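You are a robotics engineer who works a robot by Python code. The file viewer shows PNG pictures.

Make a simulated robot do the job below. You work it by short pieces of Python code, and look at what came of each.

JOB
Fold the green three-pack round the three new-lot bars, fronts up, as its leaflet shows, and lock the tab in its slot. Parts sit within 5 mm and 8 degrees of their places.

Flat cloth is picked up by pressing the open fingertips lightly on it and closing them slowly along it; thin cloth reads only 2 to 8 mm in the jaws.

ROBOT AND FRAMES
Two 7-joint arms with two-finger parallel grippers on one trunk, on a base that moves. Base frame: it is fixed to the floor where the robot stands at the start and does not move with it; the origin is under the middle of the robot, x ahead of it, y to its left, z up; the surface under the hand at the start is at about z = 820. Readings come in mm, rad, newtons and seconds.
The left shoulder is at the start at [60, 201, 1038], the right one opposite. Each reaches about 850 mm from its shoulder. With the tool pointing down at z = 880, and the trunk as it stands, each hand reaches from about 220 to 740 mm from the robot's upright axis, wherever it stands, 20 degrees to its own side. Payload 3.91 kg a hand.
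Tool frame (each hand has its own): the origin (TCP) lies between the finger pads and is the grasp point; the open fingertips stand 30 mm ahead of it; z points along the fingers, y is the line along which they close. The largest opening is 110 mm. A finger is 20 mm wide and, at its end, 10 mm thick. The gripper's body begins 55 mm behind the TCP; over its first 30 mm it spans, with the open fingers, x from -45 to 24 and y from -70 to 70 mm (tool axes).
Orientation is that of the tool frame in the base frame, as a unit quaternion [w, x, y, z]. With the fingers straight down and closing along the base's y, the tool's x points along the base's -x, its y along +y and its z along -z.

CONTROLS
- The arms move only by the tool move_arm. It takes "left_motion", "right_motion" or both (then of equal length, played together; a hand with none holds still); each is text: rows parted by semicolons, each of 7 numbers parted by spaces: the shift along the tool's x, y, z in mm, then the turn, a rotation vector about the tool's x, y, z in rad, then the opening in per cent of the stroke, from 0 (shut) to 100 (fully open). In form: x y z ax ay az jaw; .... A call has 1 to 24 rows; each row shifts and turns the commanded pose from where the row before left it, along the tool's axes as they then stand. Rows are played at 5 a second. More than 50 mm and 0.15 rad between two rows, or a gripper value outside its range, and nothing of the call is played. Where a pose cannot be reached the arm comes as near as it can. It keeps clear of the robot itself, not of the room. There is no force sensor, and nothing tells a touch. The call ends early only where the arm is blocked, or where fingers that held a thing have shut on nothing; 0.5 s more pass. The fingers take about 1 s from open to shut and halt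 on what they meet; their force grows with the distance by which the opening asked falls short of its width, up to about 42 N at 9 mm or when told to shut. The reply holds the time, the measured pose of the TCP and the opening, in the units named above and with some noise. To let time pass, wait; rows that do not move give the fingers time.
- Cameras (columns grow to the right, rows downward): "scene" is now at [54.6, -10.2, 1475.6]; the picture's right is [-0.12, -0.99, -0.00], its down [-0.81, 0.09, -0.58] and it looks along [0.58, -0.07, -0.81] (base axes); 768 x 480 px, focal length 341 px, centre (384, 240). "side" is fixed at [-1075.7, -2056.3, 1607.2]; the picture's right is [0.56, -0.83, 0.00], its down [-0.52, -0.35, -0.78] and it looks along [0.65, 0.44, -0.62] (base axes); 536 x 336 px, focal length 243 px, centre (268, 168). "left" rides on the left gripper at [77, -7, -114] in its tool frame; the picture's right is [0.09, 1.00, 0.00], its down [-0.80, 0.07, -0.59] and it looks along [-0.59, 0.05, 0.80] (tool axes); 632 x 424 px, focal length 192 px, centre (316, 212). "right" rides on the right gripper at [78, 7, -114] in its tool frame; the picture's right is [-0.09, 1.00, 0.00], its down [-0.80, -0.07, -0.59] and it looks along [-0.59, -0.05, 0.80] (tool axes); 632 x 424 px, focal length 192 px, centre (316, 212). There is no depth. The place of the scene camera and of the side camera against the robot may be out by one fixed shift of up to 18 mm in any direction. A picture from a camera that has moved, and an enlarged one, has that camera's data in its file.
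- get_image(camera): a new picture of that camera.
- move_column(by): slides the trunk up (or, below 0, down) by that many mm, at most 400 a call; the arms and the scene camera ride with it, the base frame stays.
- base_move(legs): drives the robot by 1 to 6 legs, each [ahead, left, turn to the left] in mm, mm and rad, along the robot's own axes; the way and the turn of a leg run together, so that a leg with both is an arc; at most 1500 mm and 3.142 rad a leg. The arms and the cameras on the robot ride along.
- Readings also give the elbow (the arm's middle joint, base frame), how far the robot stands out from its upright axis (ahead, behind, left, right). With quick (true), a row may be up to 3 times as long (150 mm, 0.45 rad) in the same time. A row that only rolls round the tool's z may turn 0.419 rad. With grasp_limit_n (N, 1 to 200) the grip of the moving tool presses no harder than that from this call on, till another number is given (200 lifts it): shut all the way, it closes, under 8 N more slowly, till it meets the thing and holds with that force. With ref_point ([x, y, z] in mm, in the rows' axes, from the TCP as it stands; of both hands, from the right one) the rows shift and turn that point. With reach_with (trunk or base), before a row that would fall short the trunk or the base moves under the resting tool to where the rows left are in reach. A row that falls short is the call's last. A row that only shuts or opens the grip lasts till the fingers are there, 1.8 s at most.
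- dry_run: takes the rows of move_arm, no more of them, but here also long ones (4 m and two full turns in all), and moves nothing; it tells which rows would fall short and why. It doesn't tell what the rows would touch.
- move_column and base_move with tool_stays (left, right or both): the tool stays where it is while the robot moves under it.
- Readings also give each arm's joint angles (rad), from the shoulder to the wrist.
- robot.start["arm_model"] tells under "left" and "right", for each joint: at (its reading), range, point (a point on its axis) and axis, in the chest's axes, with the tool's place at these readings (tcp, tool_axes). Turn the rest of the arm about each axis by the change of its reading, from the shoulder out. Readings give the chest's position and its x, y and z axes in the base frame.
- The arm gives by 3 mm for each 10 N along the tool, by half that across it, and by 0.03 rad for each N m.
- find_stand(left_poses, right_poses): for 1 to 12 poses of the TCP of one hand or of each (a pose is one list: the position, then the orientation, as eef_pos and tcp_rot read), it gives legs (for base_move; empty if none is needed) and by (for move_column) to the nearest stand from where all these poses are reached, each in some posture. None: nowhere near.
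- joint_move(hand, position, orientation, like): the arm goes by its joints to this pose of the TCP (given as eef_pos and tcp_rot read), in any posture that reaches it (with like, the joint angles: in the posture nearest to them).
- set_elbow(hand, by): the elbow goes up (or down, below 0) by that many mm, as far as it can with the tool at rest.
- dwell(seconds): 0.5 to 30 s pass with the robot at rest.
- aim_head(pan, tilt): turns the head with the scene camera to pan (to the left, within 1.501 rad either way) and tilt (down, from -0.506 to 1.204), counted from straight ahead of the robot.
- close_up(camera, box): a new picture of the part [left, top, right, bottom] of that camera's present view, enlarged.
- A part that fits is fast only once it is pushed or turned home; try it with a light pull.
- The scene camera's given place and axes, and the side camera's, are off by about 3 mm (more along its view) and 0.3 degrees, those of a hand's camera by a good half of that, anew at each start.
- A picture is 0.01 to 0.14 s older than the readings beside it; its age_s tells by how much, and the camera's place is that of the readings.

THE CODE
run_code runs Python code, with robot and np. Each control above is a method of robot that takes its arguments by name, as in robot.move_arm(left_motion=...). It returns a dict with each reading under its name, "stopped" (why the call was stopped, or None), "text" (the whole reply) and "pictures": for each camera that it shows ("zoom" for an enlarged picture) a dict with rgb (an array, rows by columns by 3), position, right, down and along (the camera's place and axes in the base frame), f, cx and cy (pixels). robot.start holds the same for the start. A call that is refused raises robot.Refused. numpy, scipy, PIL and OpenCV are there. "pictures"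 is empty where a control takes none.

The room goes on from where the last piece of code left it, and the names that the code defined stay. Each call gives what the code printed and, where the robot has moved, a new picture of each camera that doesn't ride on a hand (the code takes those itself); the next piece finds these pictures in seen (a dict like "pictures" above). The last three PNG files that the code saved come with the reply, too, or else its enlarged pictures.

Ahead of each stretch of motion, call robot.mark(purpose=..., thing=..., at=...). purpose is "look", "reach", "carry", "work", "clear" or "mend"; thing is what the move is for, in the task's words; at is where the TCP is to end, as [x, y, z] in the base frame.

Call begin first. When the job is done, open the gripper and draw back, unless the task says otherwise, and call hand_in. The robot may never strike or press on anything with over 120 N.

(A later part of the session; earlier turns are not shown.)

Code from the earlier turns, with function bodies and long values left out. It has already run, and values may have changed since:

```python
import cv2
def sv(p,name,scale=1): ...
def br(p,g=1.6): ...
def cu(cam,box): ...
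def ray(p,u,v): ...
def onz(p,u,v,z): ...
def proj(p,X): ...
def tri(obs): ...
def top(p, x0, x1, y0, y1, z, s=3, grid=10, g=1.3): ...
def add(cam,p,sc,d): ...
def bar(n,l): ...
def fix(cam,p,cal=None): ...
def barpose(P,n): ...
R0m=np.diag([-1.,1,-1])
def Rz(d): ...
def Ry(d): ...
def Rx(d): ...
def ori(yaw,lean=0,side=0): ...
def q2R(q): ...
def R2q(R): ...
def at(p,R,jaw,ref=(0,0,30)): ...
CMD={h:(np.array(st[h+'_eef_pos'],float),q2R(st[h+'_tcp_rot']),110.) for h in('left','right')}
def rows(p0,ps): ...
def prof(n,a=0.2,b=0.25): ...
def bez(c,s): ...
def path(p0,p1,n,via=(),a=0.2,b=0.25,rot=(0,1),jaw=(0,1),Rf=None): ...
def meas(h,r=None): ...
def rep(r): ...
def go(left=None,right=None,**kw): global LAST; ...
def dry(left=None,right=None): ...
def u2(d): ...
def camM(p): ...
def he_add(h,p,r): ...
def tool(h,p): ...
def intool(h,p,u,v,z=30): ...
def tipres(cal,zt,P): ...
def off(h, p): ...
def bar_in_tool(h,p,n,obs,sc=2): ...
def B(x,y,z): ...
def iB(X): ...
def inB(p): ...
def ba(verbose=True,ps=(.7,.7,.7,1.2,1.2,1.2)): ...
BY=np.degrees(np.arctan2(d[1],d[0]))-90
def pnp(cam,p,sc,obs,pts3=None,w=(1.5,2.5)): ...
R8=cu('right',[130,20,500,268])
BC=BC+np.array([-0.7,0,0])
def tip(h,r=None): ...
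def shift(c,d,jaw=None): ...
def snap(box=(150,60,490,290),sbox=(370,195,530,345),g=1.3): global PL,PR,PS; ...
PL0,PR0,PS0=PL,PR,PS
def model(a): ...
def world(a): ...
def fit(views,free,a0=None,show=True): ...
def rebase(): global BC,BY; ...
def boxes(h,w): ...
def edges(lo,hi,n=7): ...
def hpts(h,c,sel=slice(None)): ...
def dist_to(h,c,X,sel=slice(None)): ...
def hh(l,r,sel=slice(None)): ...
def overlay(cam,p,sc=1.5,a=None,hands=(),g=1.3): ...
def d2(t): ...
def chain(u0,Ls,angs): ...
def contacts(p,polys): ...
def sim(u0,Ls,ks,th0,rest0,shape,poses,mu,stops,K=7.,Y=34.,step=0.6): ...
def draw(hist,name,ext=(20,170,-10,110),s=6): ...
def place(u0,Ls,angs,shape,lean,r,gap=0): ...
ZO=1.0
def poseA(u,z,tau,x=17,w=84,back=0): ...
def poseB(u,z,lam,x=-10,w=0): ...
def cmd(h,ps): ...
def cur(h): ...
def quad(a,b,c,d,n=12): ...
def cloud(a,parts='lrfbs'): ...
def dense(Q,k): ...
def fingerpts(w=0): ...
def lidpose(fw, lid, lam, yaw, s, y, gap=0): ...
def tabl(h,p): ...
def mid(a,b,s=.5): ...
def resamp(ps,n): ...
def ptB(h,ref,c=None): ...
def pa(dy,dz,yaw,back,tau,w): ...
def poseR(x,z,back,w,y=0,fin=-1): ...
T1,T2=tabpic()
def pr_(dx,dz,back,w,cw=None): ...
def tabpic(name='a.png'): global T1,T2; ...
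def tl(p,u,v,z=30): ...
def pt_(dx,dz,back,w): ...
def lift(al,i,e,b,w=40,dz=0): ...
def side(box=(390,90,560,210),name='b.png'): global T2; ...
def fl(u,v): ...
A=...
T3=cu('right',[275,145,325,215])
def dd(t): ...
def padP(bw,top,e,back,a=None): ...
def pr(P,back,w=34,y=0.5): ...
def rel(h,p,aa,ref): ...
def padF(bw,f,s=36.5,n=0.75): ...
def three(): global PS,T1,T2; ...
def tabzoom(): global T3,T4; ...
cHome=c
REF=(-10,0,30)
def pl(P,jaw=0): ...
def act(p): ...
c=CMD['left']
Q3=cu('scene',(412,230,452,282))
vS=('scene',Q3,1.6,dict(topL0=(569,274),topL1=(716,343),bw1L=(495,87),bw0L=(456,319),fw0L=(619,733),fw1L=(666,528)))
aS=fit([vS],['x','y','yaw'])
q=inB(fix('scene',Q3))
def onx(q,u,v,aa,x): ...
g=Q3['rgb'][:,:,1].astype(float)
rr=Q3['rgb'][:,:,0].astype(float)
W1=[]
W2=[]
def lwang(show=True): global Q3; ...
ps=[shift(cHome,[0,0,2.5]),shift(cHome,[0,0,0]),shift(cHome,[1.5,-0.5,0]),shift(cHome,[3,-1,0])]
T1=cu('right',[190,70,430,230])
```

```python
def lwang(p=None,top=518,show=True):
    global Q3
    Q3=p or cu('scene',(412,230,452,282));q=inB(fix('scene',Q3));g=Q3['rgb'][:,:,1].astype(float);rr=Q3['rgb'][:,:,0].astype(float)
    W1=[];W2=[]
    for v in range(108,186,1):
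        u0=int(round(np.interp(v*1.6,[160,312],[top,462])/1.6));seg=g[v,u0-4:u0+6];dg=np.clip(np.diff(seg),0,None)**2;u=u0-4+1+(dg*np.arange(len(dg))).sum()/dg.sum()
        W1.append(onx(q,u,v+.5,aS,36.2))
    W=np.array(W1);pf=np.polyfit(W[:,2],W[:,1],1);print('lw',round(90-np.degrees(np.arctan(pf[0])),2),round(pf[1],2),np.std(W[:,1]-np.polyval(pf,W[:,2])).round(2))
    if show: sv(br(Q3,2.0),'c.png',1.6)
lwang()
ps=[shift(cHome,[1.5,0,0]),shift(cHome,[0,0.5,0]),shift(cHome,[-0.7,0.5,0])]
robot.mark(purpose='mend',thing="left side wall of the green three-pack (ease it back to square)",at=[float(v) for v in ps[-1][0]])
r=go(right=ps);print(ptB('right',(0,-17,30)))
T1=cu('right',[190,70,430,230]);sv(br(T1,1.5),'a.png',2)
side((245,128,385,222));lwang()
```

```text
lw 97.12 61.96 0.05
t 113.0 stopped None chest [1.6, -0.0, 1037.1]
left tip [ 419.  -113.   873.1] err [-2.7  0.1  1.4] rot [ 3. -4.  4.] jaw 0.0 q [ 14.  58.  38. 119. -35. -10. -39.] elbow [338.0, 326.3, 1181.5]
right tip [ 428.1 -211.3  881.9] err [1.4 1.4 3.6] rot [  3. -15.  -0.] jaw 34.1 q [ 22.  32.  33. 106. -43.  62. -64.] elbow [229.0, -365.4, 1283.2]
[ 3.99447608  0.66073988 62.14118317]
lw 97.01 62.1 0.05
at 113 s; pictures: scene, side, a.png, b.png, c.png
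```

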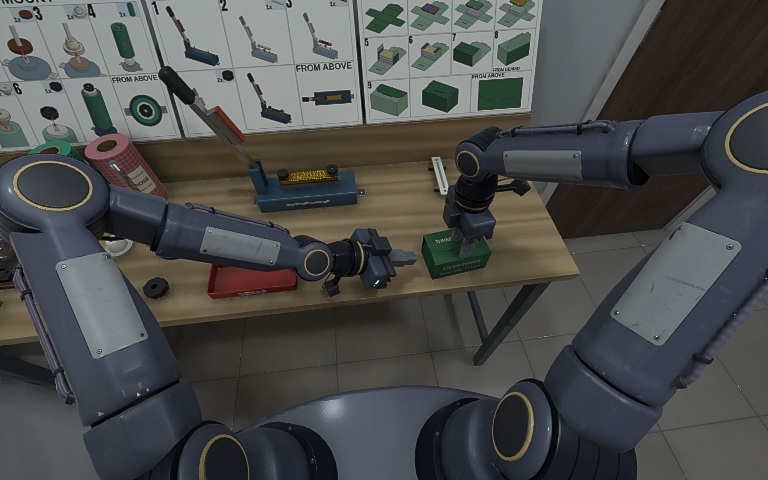

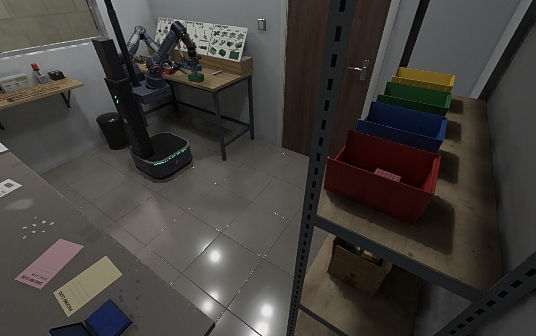

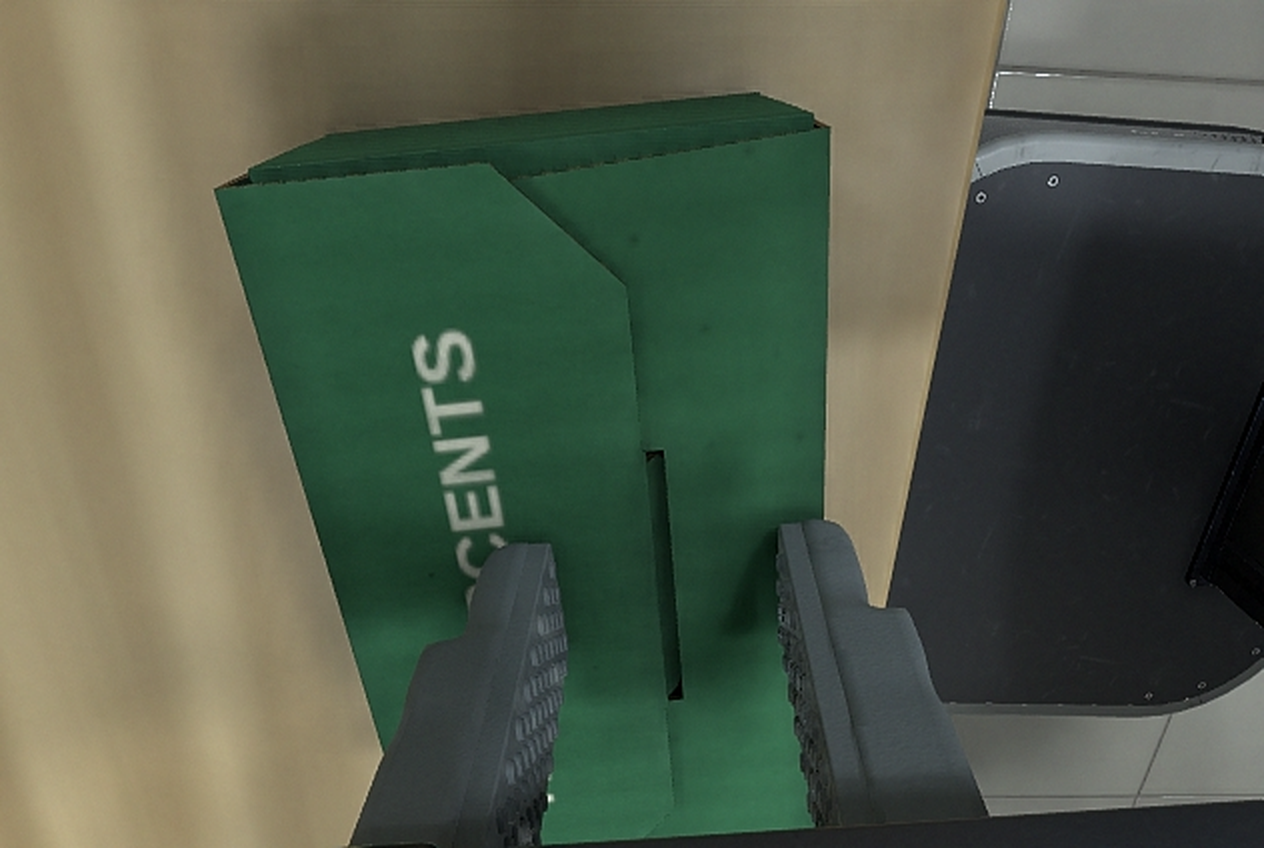

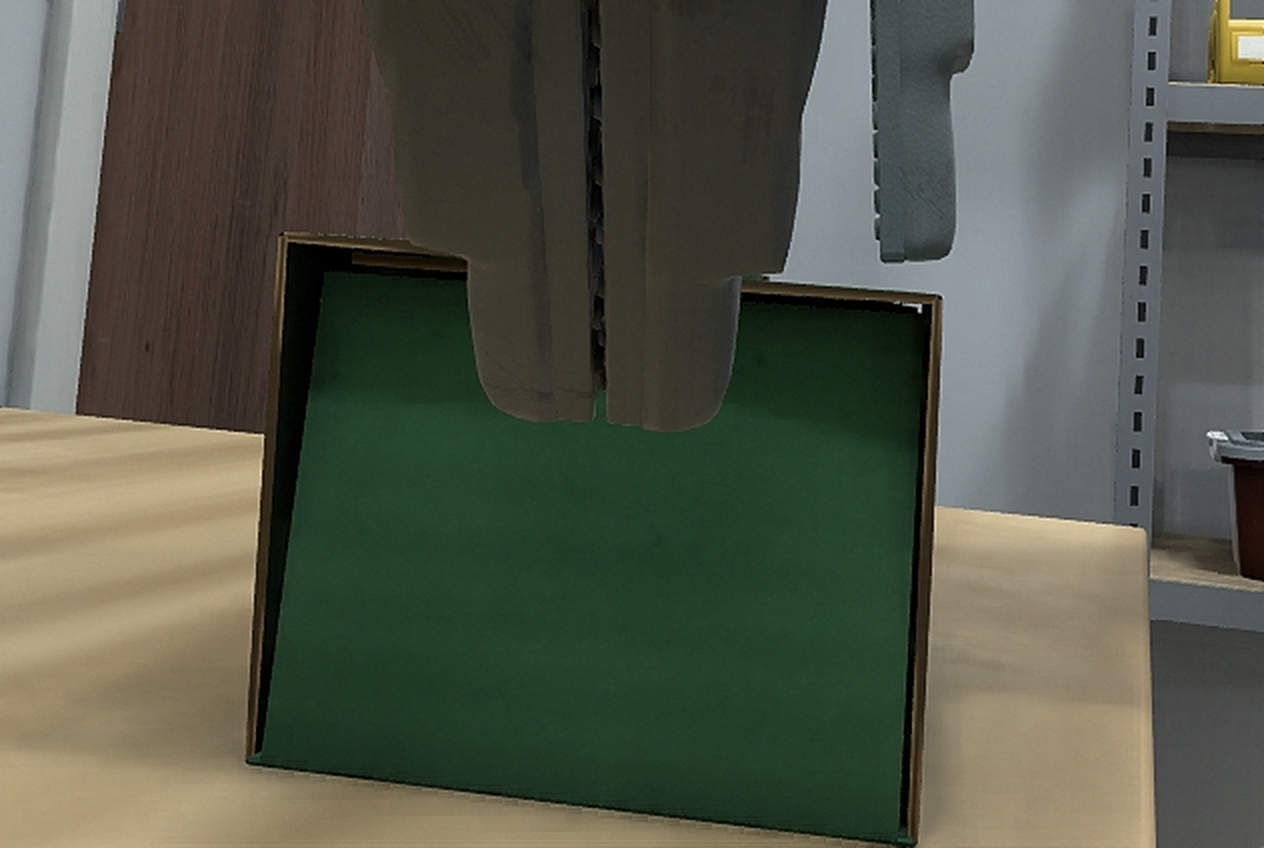

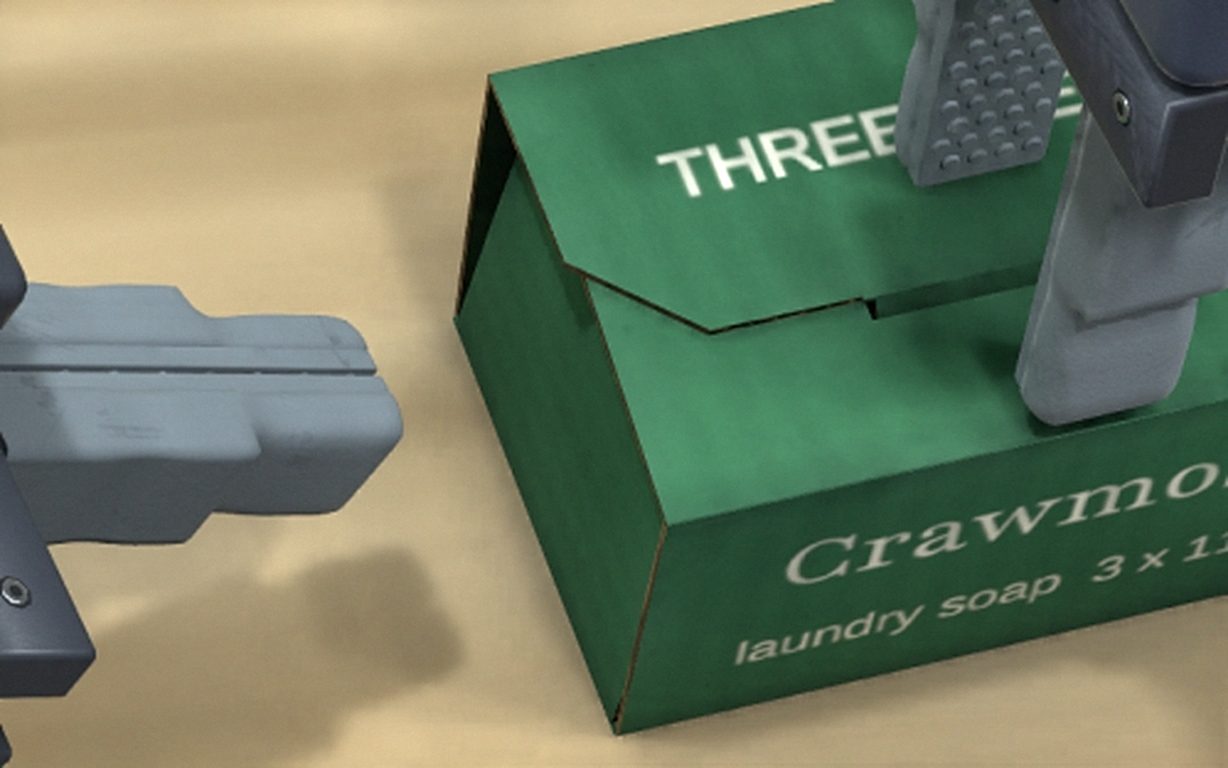

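```python
ps=[shift(cHome,[x,0.3,0]) for x in(-3,-4.2,0,3.8,0,-4.2)]
robot.mark(purpose='mend',thing="left side wall of the green three-pack (ease it back to square)",at=[float(v) for v in ps[-1][0]])
r=go(right=ps);print(ptB('right',(0,-17,30)))
T1=cu('right',[190,70,430,230]);sv(br(T1,1.5),'a.png',2)
side((245,128,385,222));lwang()
```

```text
t 114.6 stopped None chest [2.0, 0.2, 1037.1]
left tip [ 419.2 -112.8  873.3] err [-2.6  0.3  1.6] rot [ 1. -5.  5.] jaw 0.0 q [ 14.  58.  38. 119. -35. -10. -39.] elbow [336.1, 328.3, 1183.6]
right tip [ 425.6 -211.9  882.4] err [2.3 1.4 4.1] rot [  5. -16.   1.] jaw 34.1 q [ 22.  32.  33. 107. -42.  61. -64.] elbow [226.8, -365.1, 1284.6]
[ 1.4635812   0.40633906 62.66304223]
lw 97.21 60.71 0.07
at 115 s; pictures: scene, side, a.png, b.png, c.png
```

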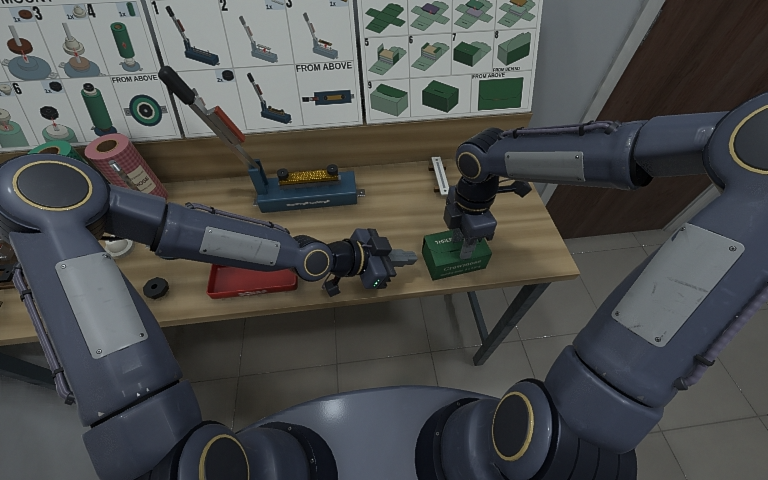

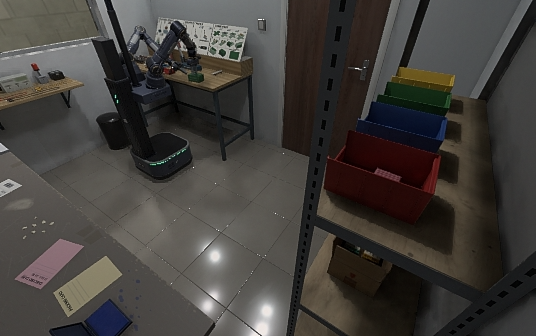

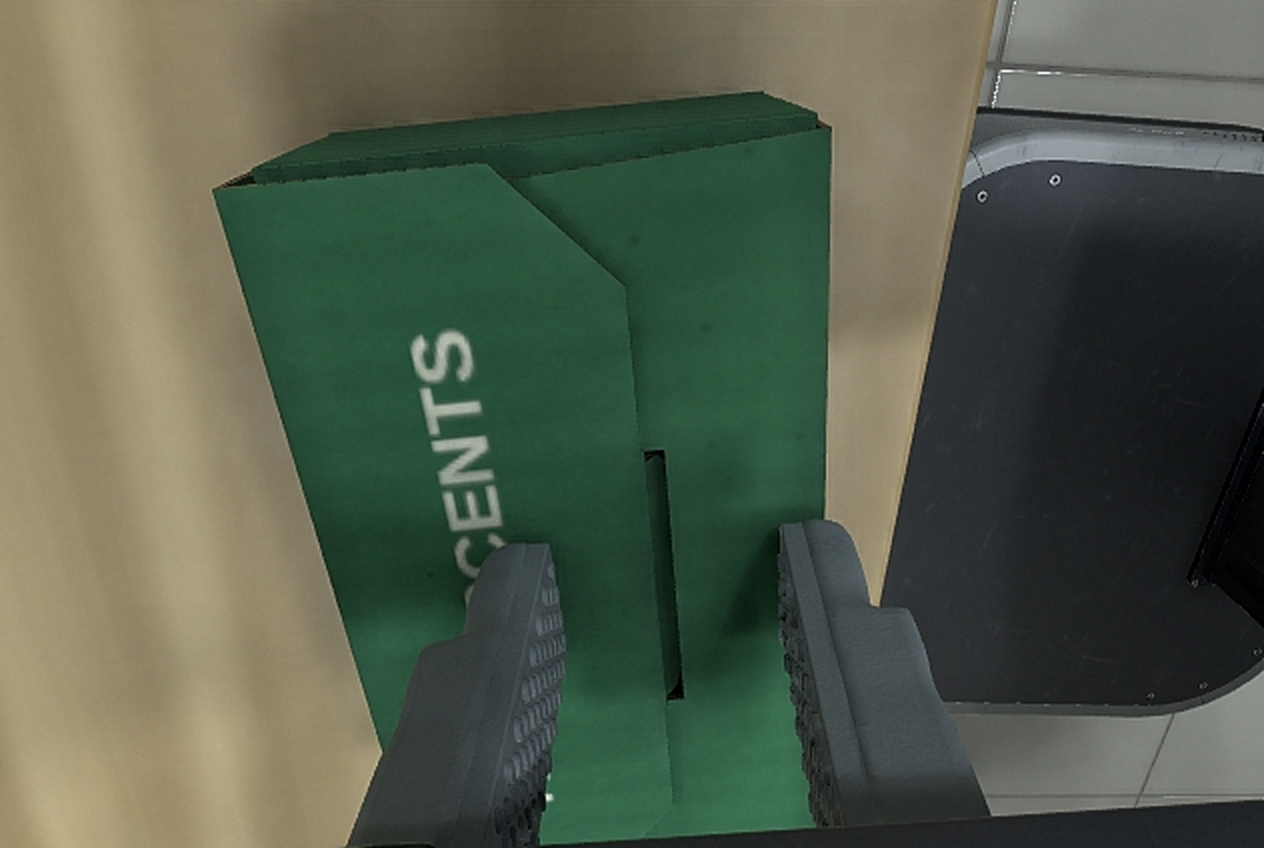

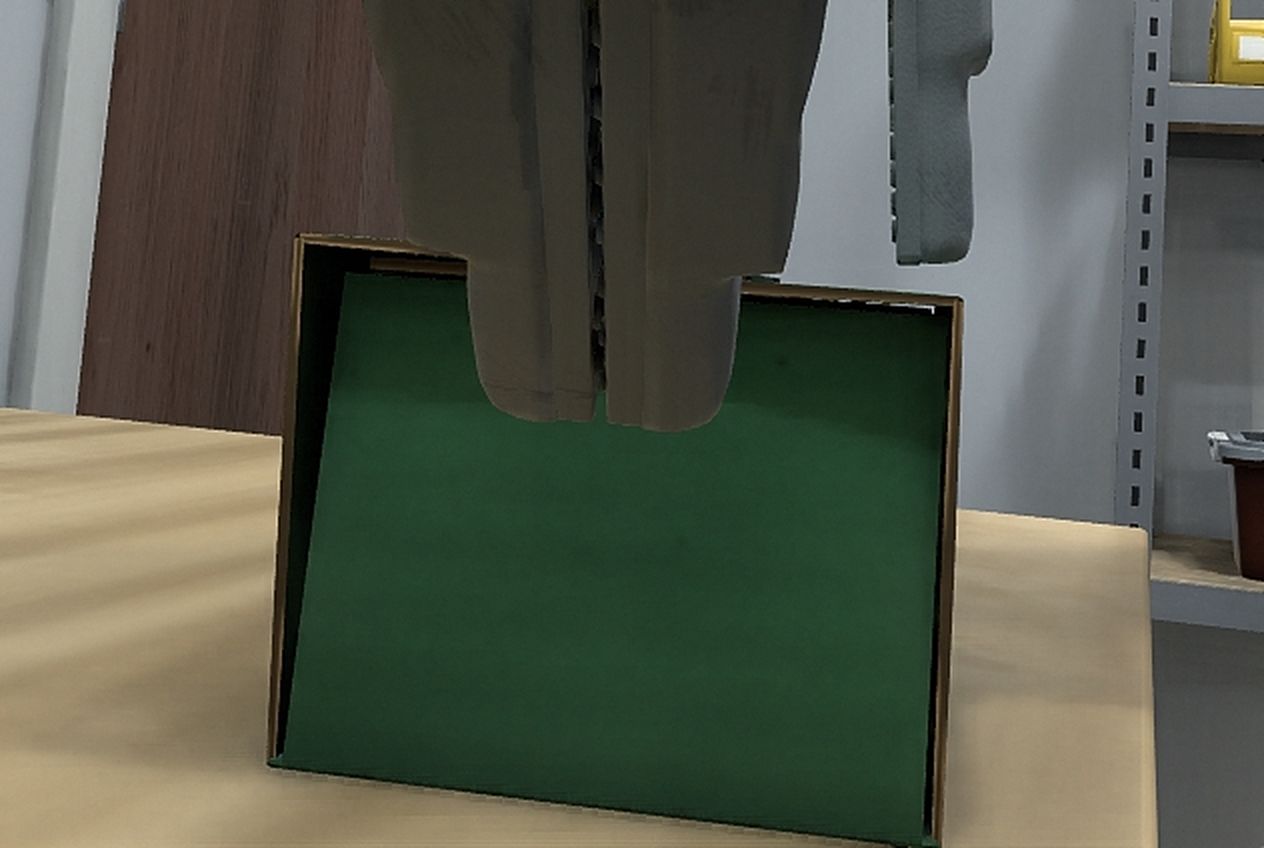

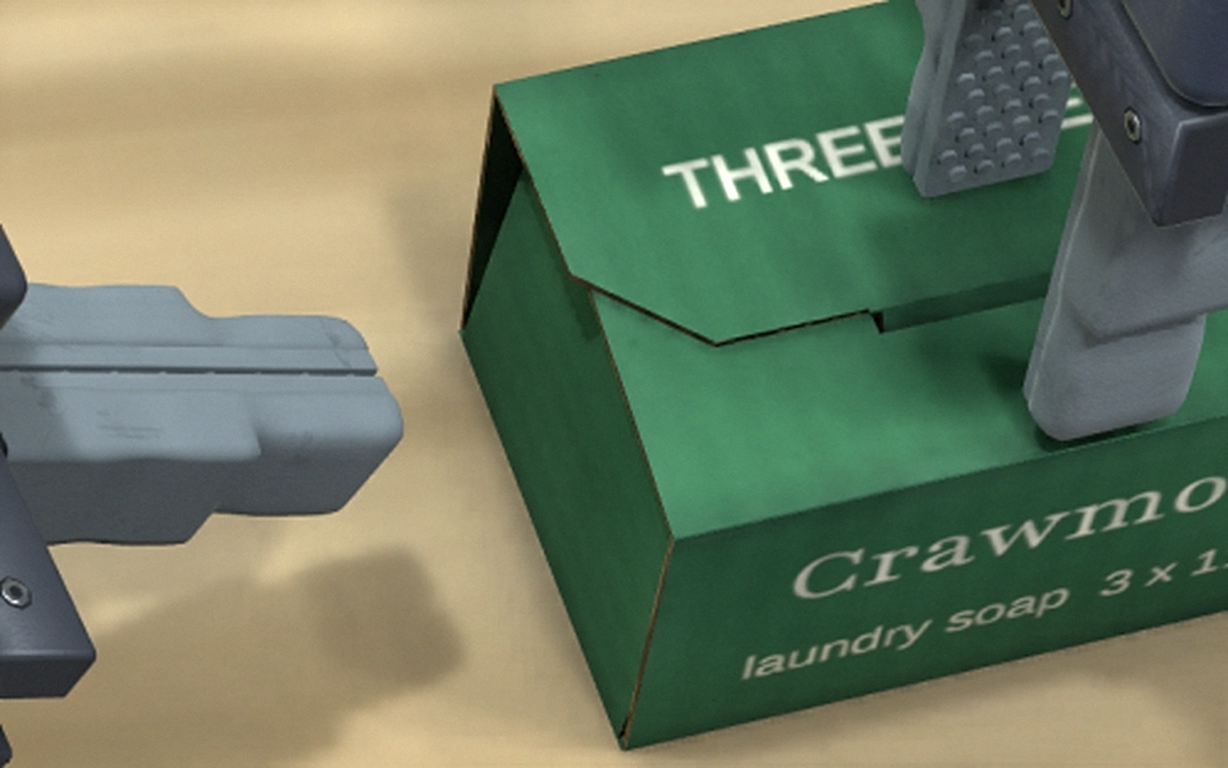

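```python
A.update(lw=97.2,lf=82)
vR=('right',T1,2,dict(baseBR=(331,134),bw1R=(217,190),topR0=(488,164),topR1=(625,286),slotAR=(663,450),fw1R=(828,127),baseFR=(762,93),wallR_B=(254,170),wallR_F=(816,113)))
vL=('left',T2,2,{k:fl(*v) for k,v in dict(bw1L=(300,240),bw0L=(273,762),fw1L=(958,302),fw0L=(936,843),wallL_B=(344,277),wallL_F=(947,322)).items()})
vS=('scene',Q3,1.6,dict(topL0=(570,274),topL1=(717,344),bw1L=(496,88),bw0L=(461,331),fw0L=(624,747),fw1L=(673,539)))
a=fit([vR,vL,vS],['bw','top','x','y','yaw','z','fw','lw','rw']);A.update(a)
aS=fit([vS],['x','y','yaw'])
def lwang(p=None,top=(524,172),bot=(467,324),show=True):
    global Q3
    Q3=p or cu('scene',(412,230,452,282));q=inB(fix('scene',Q3));g=Q3['rgb'][:,:,1].astype(float)
    W1=[]
    for v in range(int(top[1]/1.6)+8,int(bot[1]/1.6)-9):
        u0=int(round(np.interp(v*1.6,[top[1],bot[1]],[top[0],bot[0]])/1.6));seg=g[v,u0-4:u0+6];dg=np.clip(np.diff(seg),0,None)**2;u=u0-4+1+(dg*np.arange(len(dg))).sum()/dg.sum()
        W1.append(onx(q,u,v+.5,aS,36.2))
    W=np.array(W1);pf=np.polyfit(W[:,2],W[:,1],1);print('lw',round(90-np.degrees(np.arctan(pf[0])),2),round(pf[1],2),np.std(W[:,1]-np.polyval(pf,W[:,2])).round(2))
    if show: sv(br(Q3,2.0),'c.png',1.6)
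lwang(show=False)
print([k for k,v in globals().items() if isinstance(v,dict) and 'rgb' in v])
import glob;print(glob.glob('*.png'))
```

```text
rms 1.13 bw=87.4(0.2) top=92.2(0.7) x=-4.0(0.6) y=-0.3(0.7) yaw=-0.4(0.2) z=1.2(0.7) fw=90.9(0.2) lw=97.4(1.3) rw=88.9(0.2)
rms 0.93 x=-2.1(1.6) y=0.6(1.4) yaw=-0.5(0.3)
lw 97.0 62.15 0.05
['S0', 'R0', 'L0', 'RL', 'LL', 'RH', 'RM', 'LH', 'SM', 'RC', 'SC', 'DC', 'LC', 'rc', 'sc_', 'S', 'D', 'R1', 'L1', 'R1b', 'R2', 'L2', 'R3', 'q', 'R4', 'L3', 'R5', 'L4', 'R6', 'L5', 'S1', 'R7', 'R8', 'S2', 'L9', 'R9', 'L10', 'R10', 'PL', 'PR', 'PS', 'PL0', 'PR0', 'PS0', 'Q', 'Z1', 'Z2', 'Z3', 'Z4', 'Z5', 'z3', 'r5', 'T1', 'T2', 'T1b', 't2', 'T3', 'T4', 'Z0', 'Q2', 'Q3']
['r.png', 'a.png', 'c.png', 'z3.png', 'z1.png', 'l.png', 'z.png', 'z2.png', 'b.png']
at 115 s; pictures: 307_zoom.png
```

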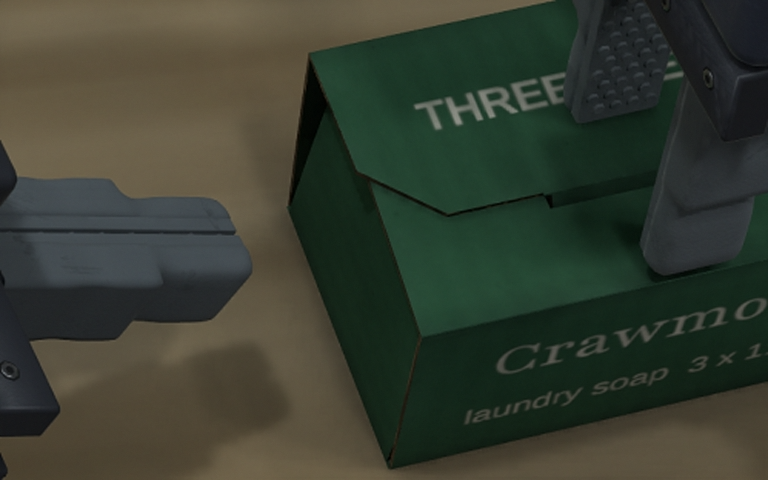

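```python
def tile(names,name):
    ims=[cv2.resize(br(globals()[n],1.4),(632,424)) for n in names]
    for im,n in zip(ims,names): cv2.putText(im,n,(5,25),0,0.8,(255,255,0),2)
    sv(np.vstack([np.hstack(ims[:2]),np.hstack(ims[2:])]),name)
tile(['R8','S2','L9','R9'],'a.png');tile(['L10','R10','PL0','PR0'],'b.png');tile(['PS0','Z3','Z4','Z5'],'c.png')
```

```text
at 115 s; pictures: a.png, b.png, c.png
```

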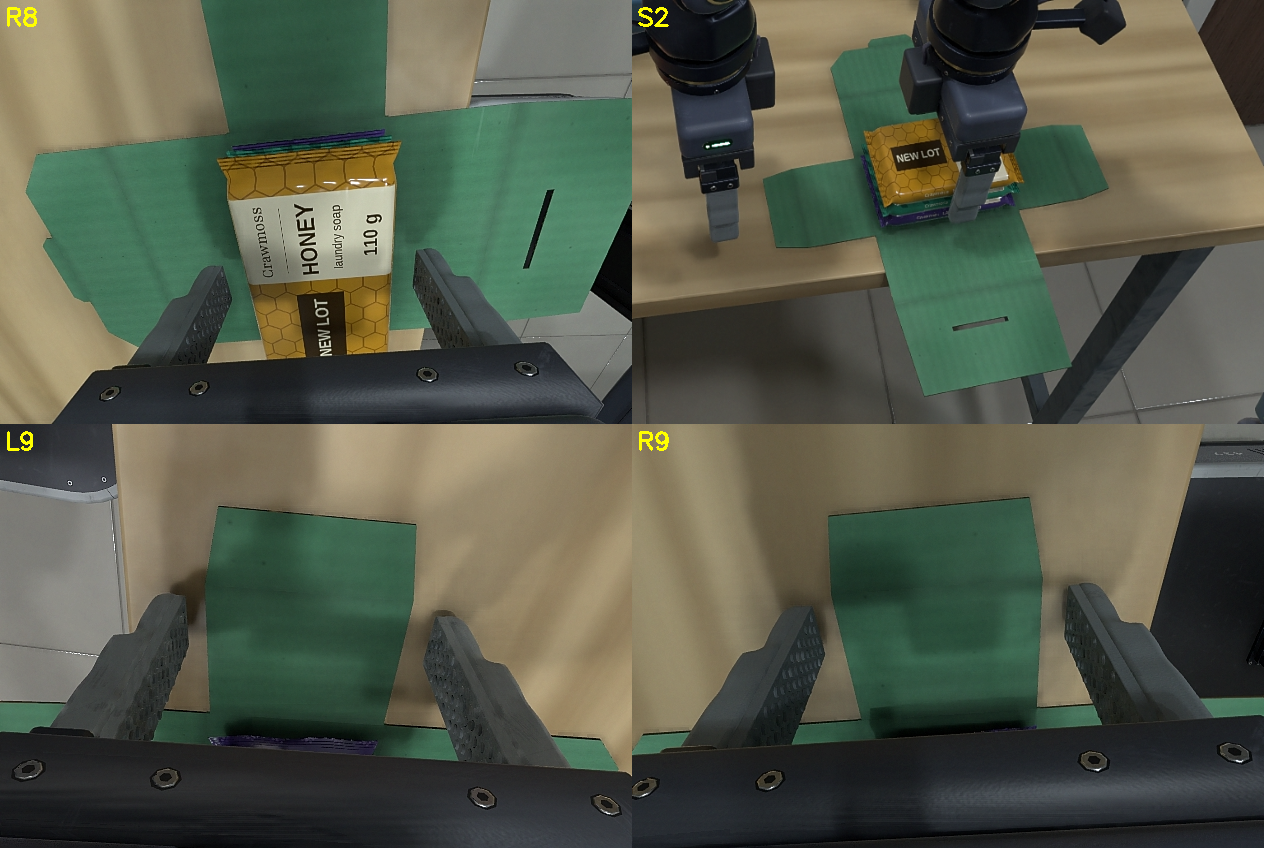

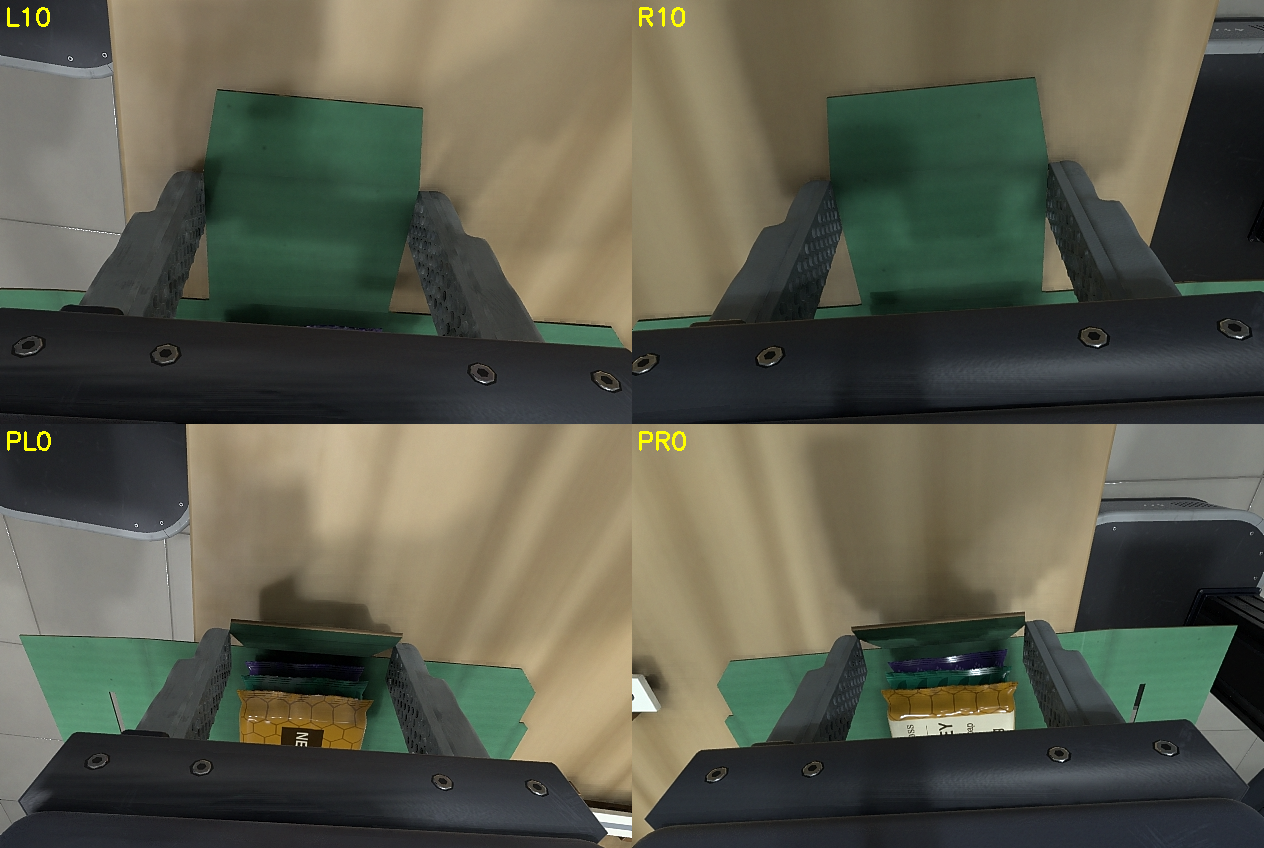

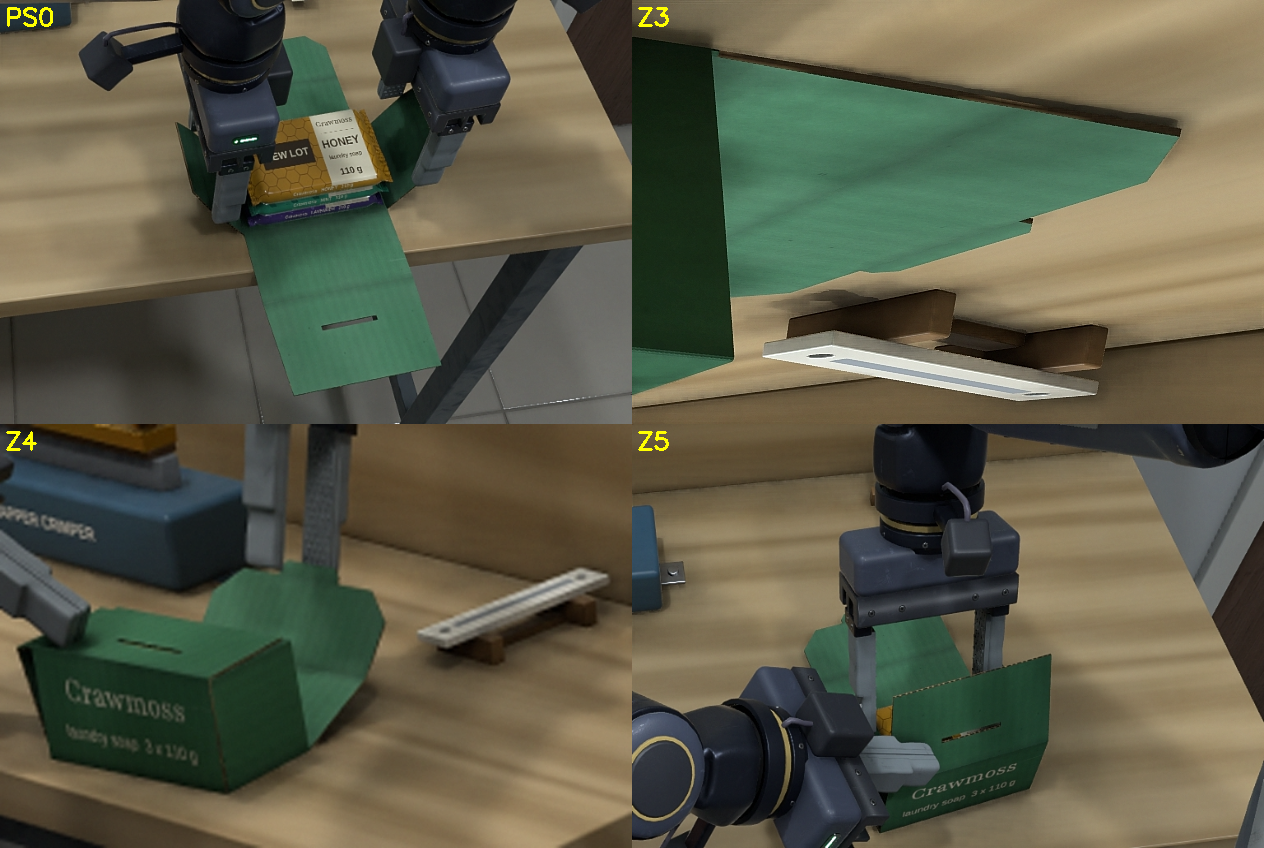

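```python
im=br(PS0,1.4);print(im.shape)
sv(im[100:280,280:500].copy(),'a.png',5)
im=br(R8,1.4);sv(im[120:370,190:430].copy(),'b.png',4)
# features seen through the slot at t=103.4 (right cam zoom x2)
p=dict(T3);c=poseR(11.44,67.38-ZO,5,34,y=0.97)
t,Rm=tool('right',T3);Mx=Rm.T@camM(T3);pos=Rm.T@(T3['position']-t)
M=c[1]@Mx;p['position']=c[0]+c[1]@pos;p['right'],p['down'],p['along']=M[:,0],M[:,1],M[:,2]
q=inB(fix('right',p))
e0=onz(q,570/2,162/2,59.6);e1=onz(q,600/2,721/2,59.6);print(e0,e1)
for u,v in((580,291),(597,622)): print(onz(q,u/2,v/2,51)-(e0+e1)/2)
```

```text
(480, 768, 3)
[-12.40853079 -19.08988419  59.6       ] [-11.74649495  25.46330959  59.6       ]
[-1.16484341 -9.58065348 -8.6       ]
[-0.70939237 18.40897903 -8.6       ]
at 115 s; pictures: a.png, b.png
```

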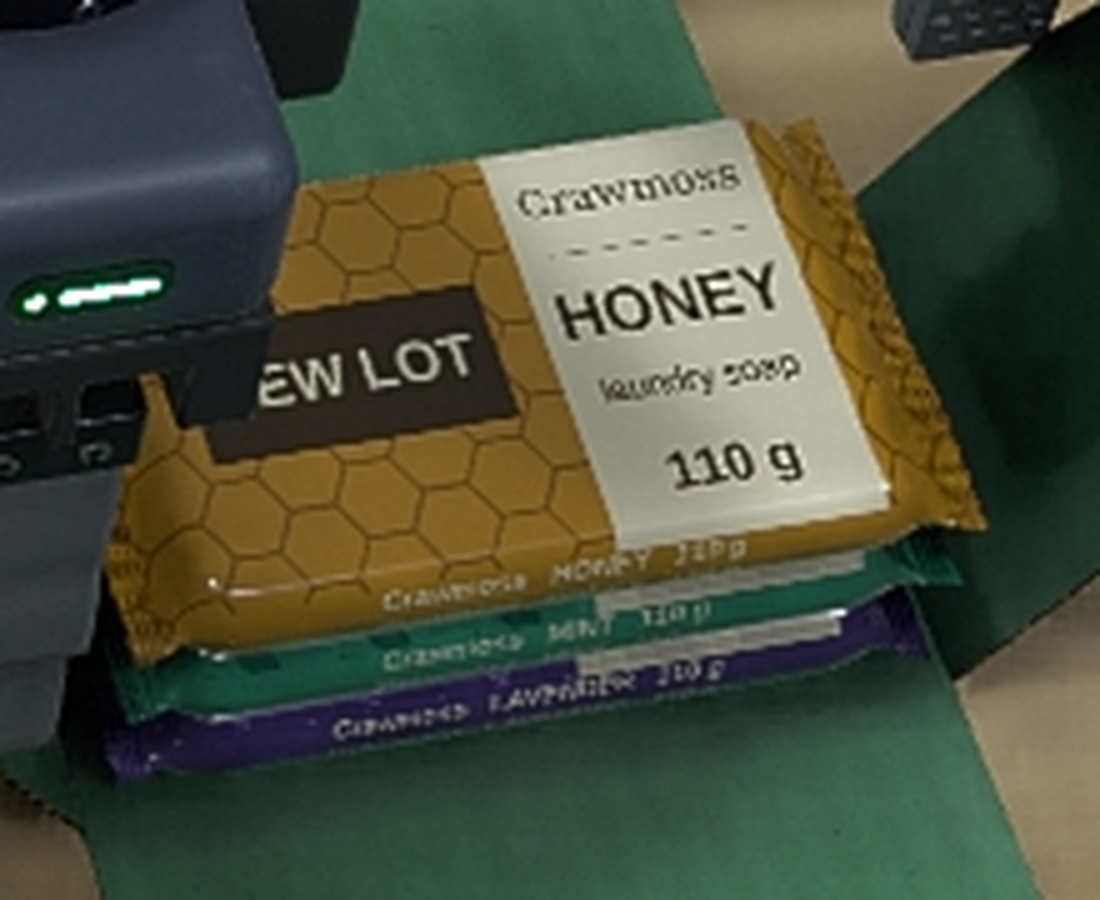

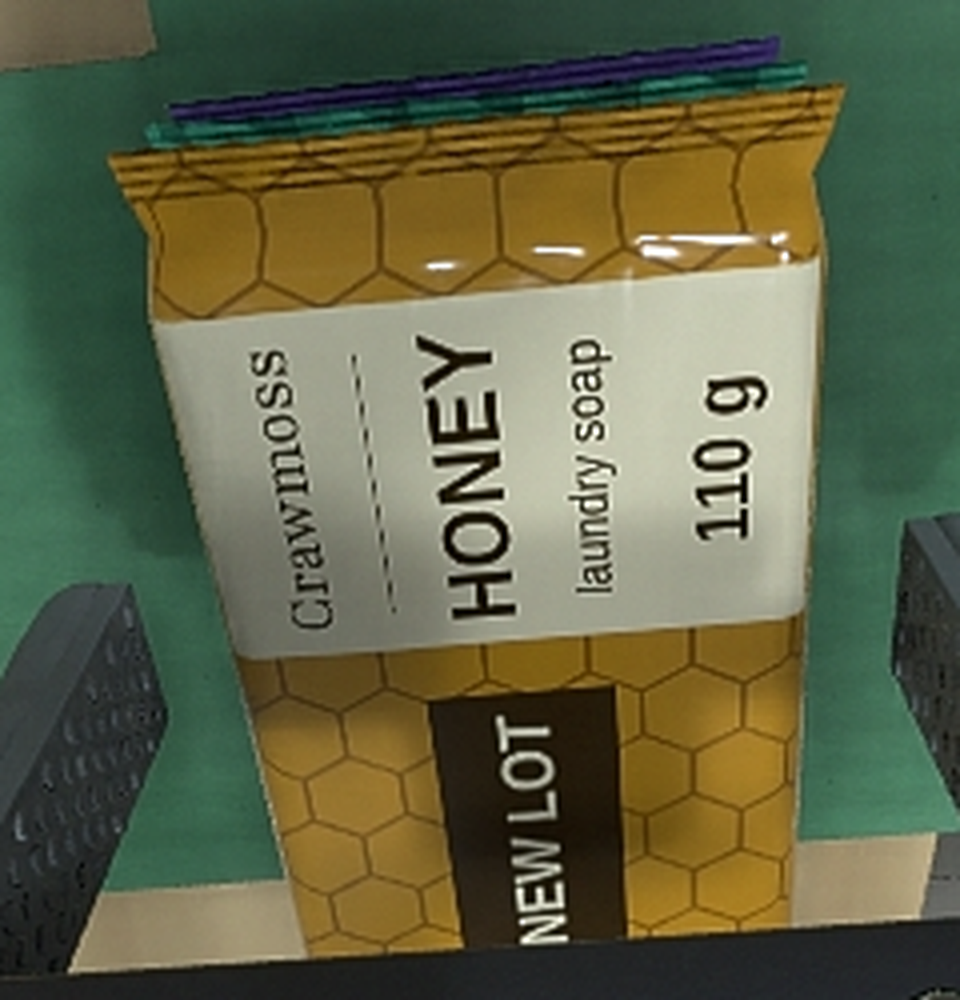

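```python
q=fix('scene',PS0);zt=BC[2]+1
def S_(u,v,z): return onz(q,280+u/5,100+v/5,zt+z)
Lf=S_(136,667,42);Rf=S_(987,527,42);e=(Lf-Rf)/np.linalg.norm(Lf-Rf);Cc=(Lf+Rf)/2
print('len',np.linalg.norm(Lf-Rf),'band left edge y',(S_(570,410,50)-Cc)@e,(S_(482,170,50)-Cc)@e,'band right',(S_(850,400,50)-Cc)@e)
print('mint',(S_(125,724,26)-Cc)@e,(S_(962,580,26)-Cc)@e,'lav',(S_(114,783,9.5)-Cc)@e,(S_(932,655,9.5)-Cc)@e,'base',(S_(80,828,1)-Cc)@e,(S_(955,680,1)-Cc)@e)
q=fix('right',R8)
def R_(u,v,z): return onz(q,190+u/4,120+v/4,zt+z)
print((R_(600,638,50)-R_(600,110,42))@e,(R_(600,638,50)-R_(600,287,50))@e)
```

```text
len 115.14942277338417 band left edge y -6.468814303600333 -6.4908312608702525 band right -43.13936270914657
mint 57.19835773594596 -58.45998940341647 lav 56.91526730080006 -57.46927990731865 base 61.149094278181686 -62.77836649318976
49.7940810972068 36.464129712192396
at 115 s; pictures: none, as the robot has not moved
```

```python
def Bx(x,y,z,a=None):
    a=a or A;return B(*(Rz(a['yaw'])@np.array([x,y,z],float)+np.array([a['x'],a['y'],a['z']])))
def relB(h,ref,c=None): return (ptB(h,ref,c)-np.array([A['x'],A['y'],A['z']]))@Rz(A['yaw'])
ER=np.array([-0.5,1.2,0.9])
def prs(P,lam,back=0,w=34): return at(Bx(*(np.array(P,float)-ER)),Rz(BY+A['yaw'])@Rx(lam)@Ry(back)@Rz(90)@R0m,w,REF)
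s0=relB('right',REF,CMD['right'])+ER;print(s0,relB('right',REF))
key=[(s0+[2,0,5],0,5),(s0+[3,-3,13],1,4.5),((-13,-10,78),4,3),((-7,-36,79),7.5,1.5),((-2,-59,74),10.5,0.3),((0,-69,63),12,0),((0,-71,52),12,0),((0,-68,47.5),12,0),((0,-64,47.5),12,0),((0,-61,47.5),12,0),((0,-59,47.5),12,0)]
ps=[prs(*k) for k in key];X=cloud(A,'rfb')
def actR(p): return (p[0]+Rz(BY)@ER,p[1],p[2])
print([round(dist_to('right',actR(p),X),1) for p in ps])
txt=robot.dry_run(right_motion=rows(CMD['right'],ps)[0])['text'];print(txt)
assert 'every row' in txt
robot.mark(purpose='mend',thing="right side wall of the green three-pack (centre the bar, ease the left wall out)",at=[float(v) for v in ps[-1][0]])
r=go(right=ps);print(relB('right',REF))
T1=cu('right',[220,110,400,230]);sv(br(T1,1.8),'a.png',2)
side((245,128,385,222));lwang()
```

```text
[-15.04697784  10.71056796  59.46381371] [-11.55644536  10.61239785  62.68128275]
[np.float64(2.3), np.float64(10.1), np.float64(15.4), np.float64(15.8), np.float64(13.5), np.float64(8.2), np.float64(7.9), np.float64(5.1), np.float64(1.2), np.float64(0.0), np.float64(0.0)]
every row is in reach
t 117.1 stopped None chest [1.8, -0.4, 1036.8]
left tip [ 418.7 -113.3  873.2] err [-2.9 -0.2  1.5] rot [-0. -3.  1.] jaw 0.0 q [ 14.  58.  38. 119. -35. -10. -39.] elbow [337.9, 328.5, 1183.5]
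right tip [ 446.6 -277.8  864.3] err [-0.7  2.3  0. ] rot [0. 5. 2.] jaw 33.6 q [ 41.  34.  36. 101. -34.  57. -87.] elbow [203.1, -414.0, 1259.2]
[-4.91434362e-02 -5.77851308e+01  4.66334071e+01]
lw 96.69 61.51 0.18
at 117 s; pictures: scene, side, a.png, b.png, c.png
```

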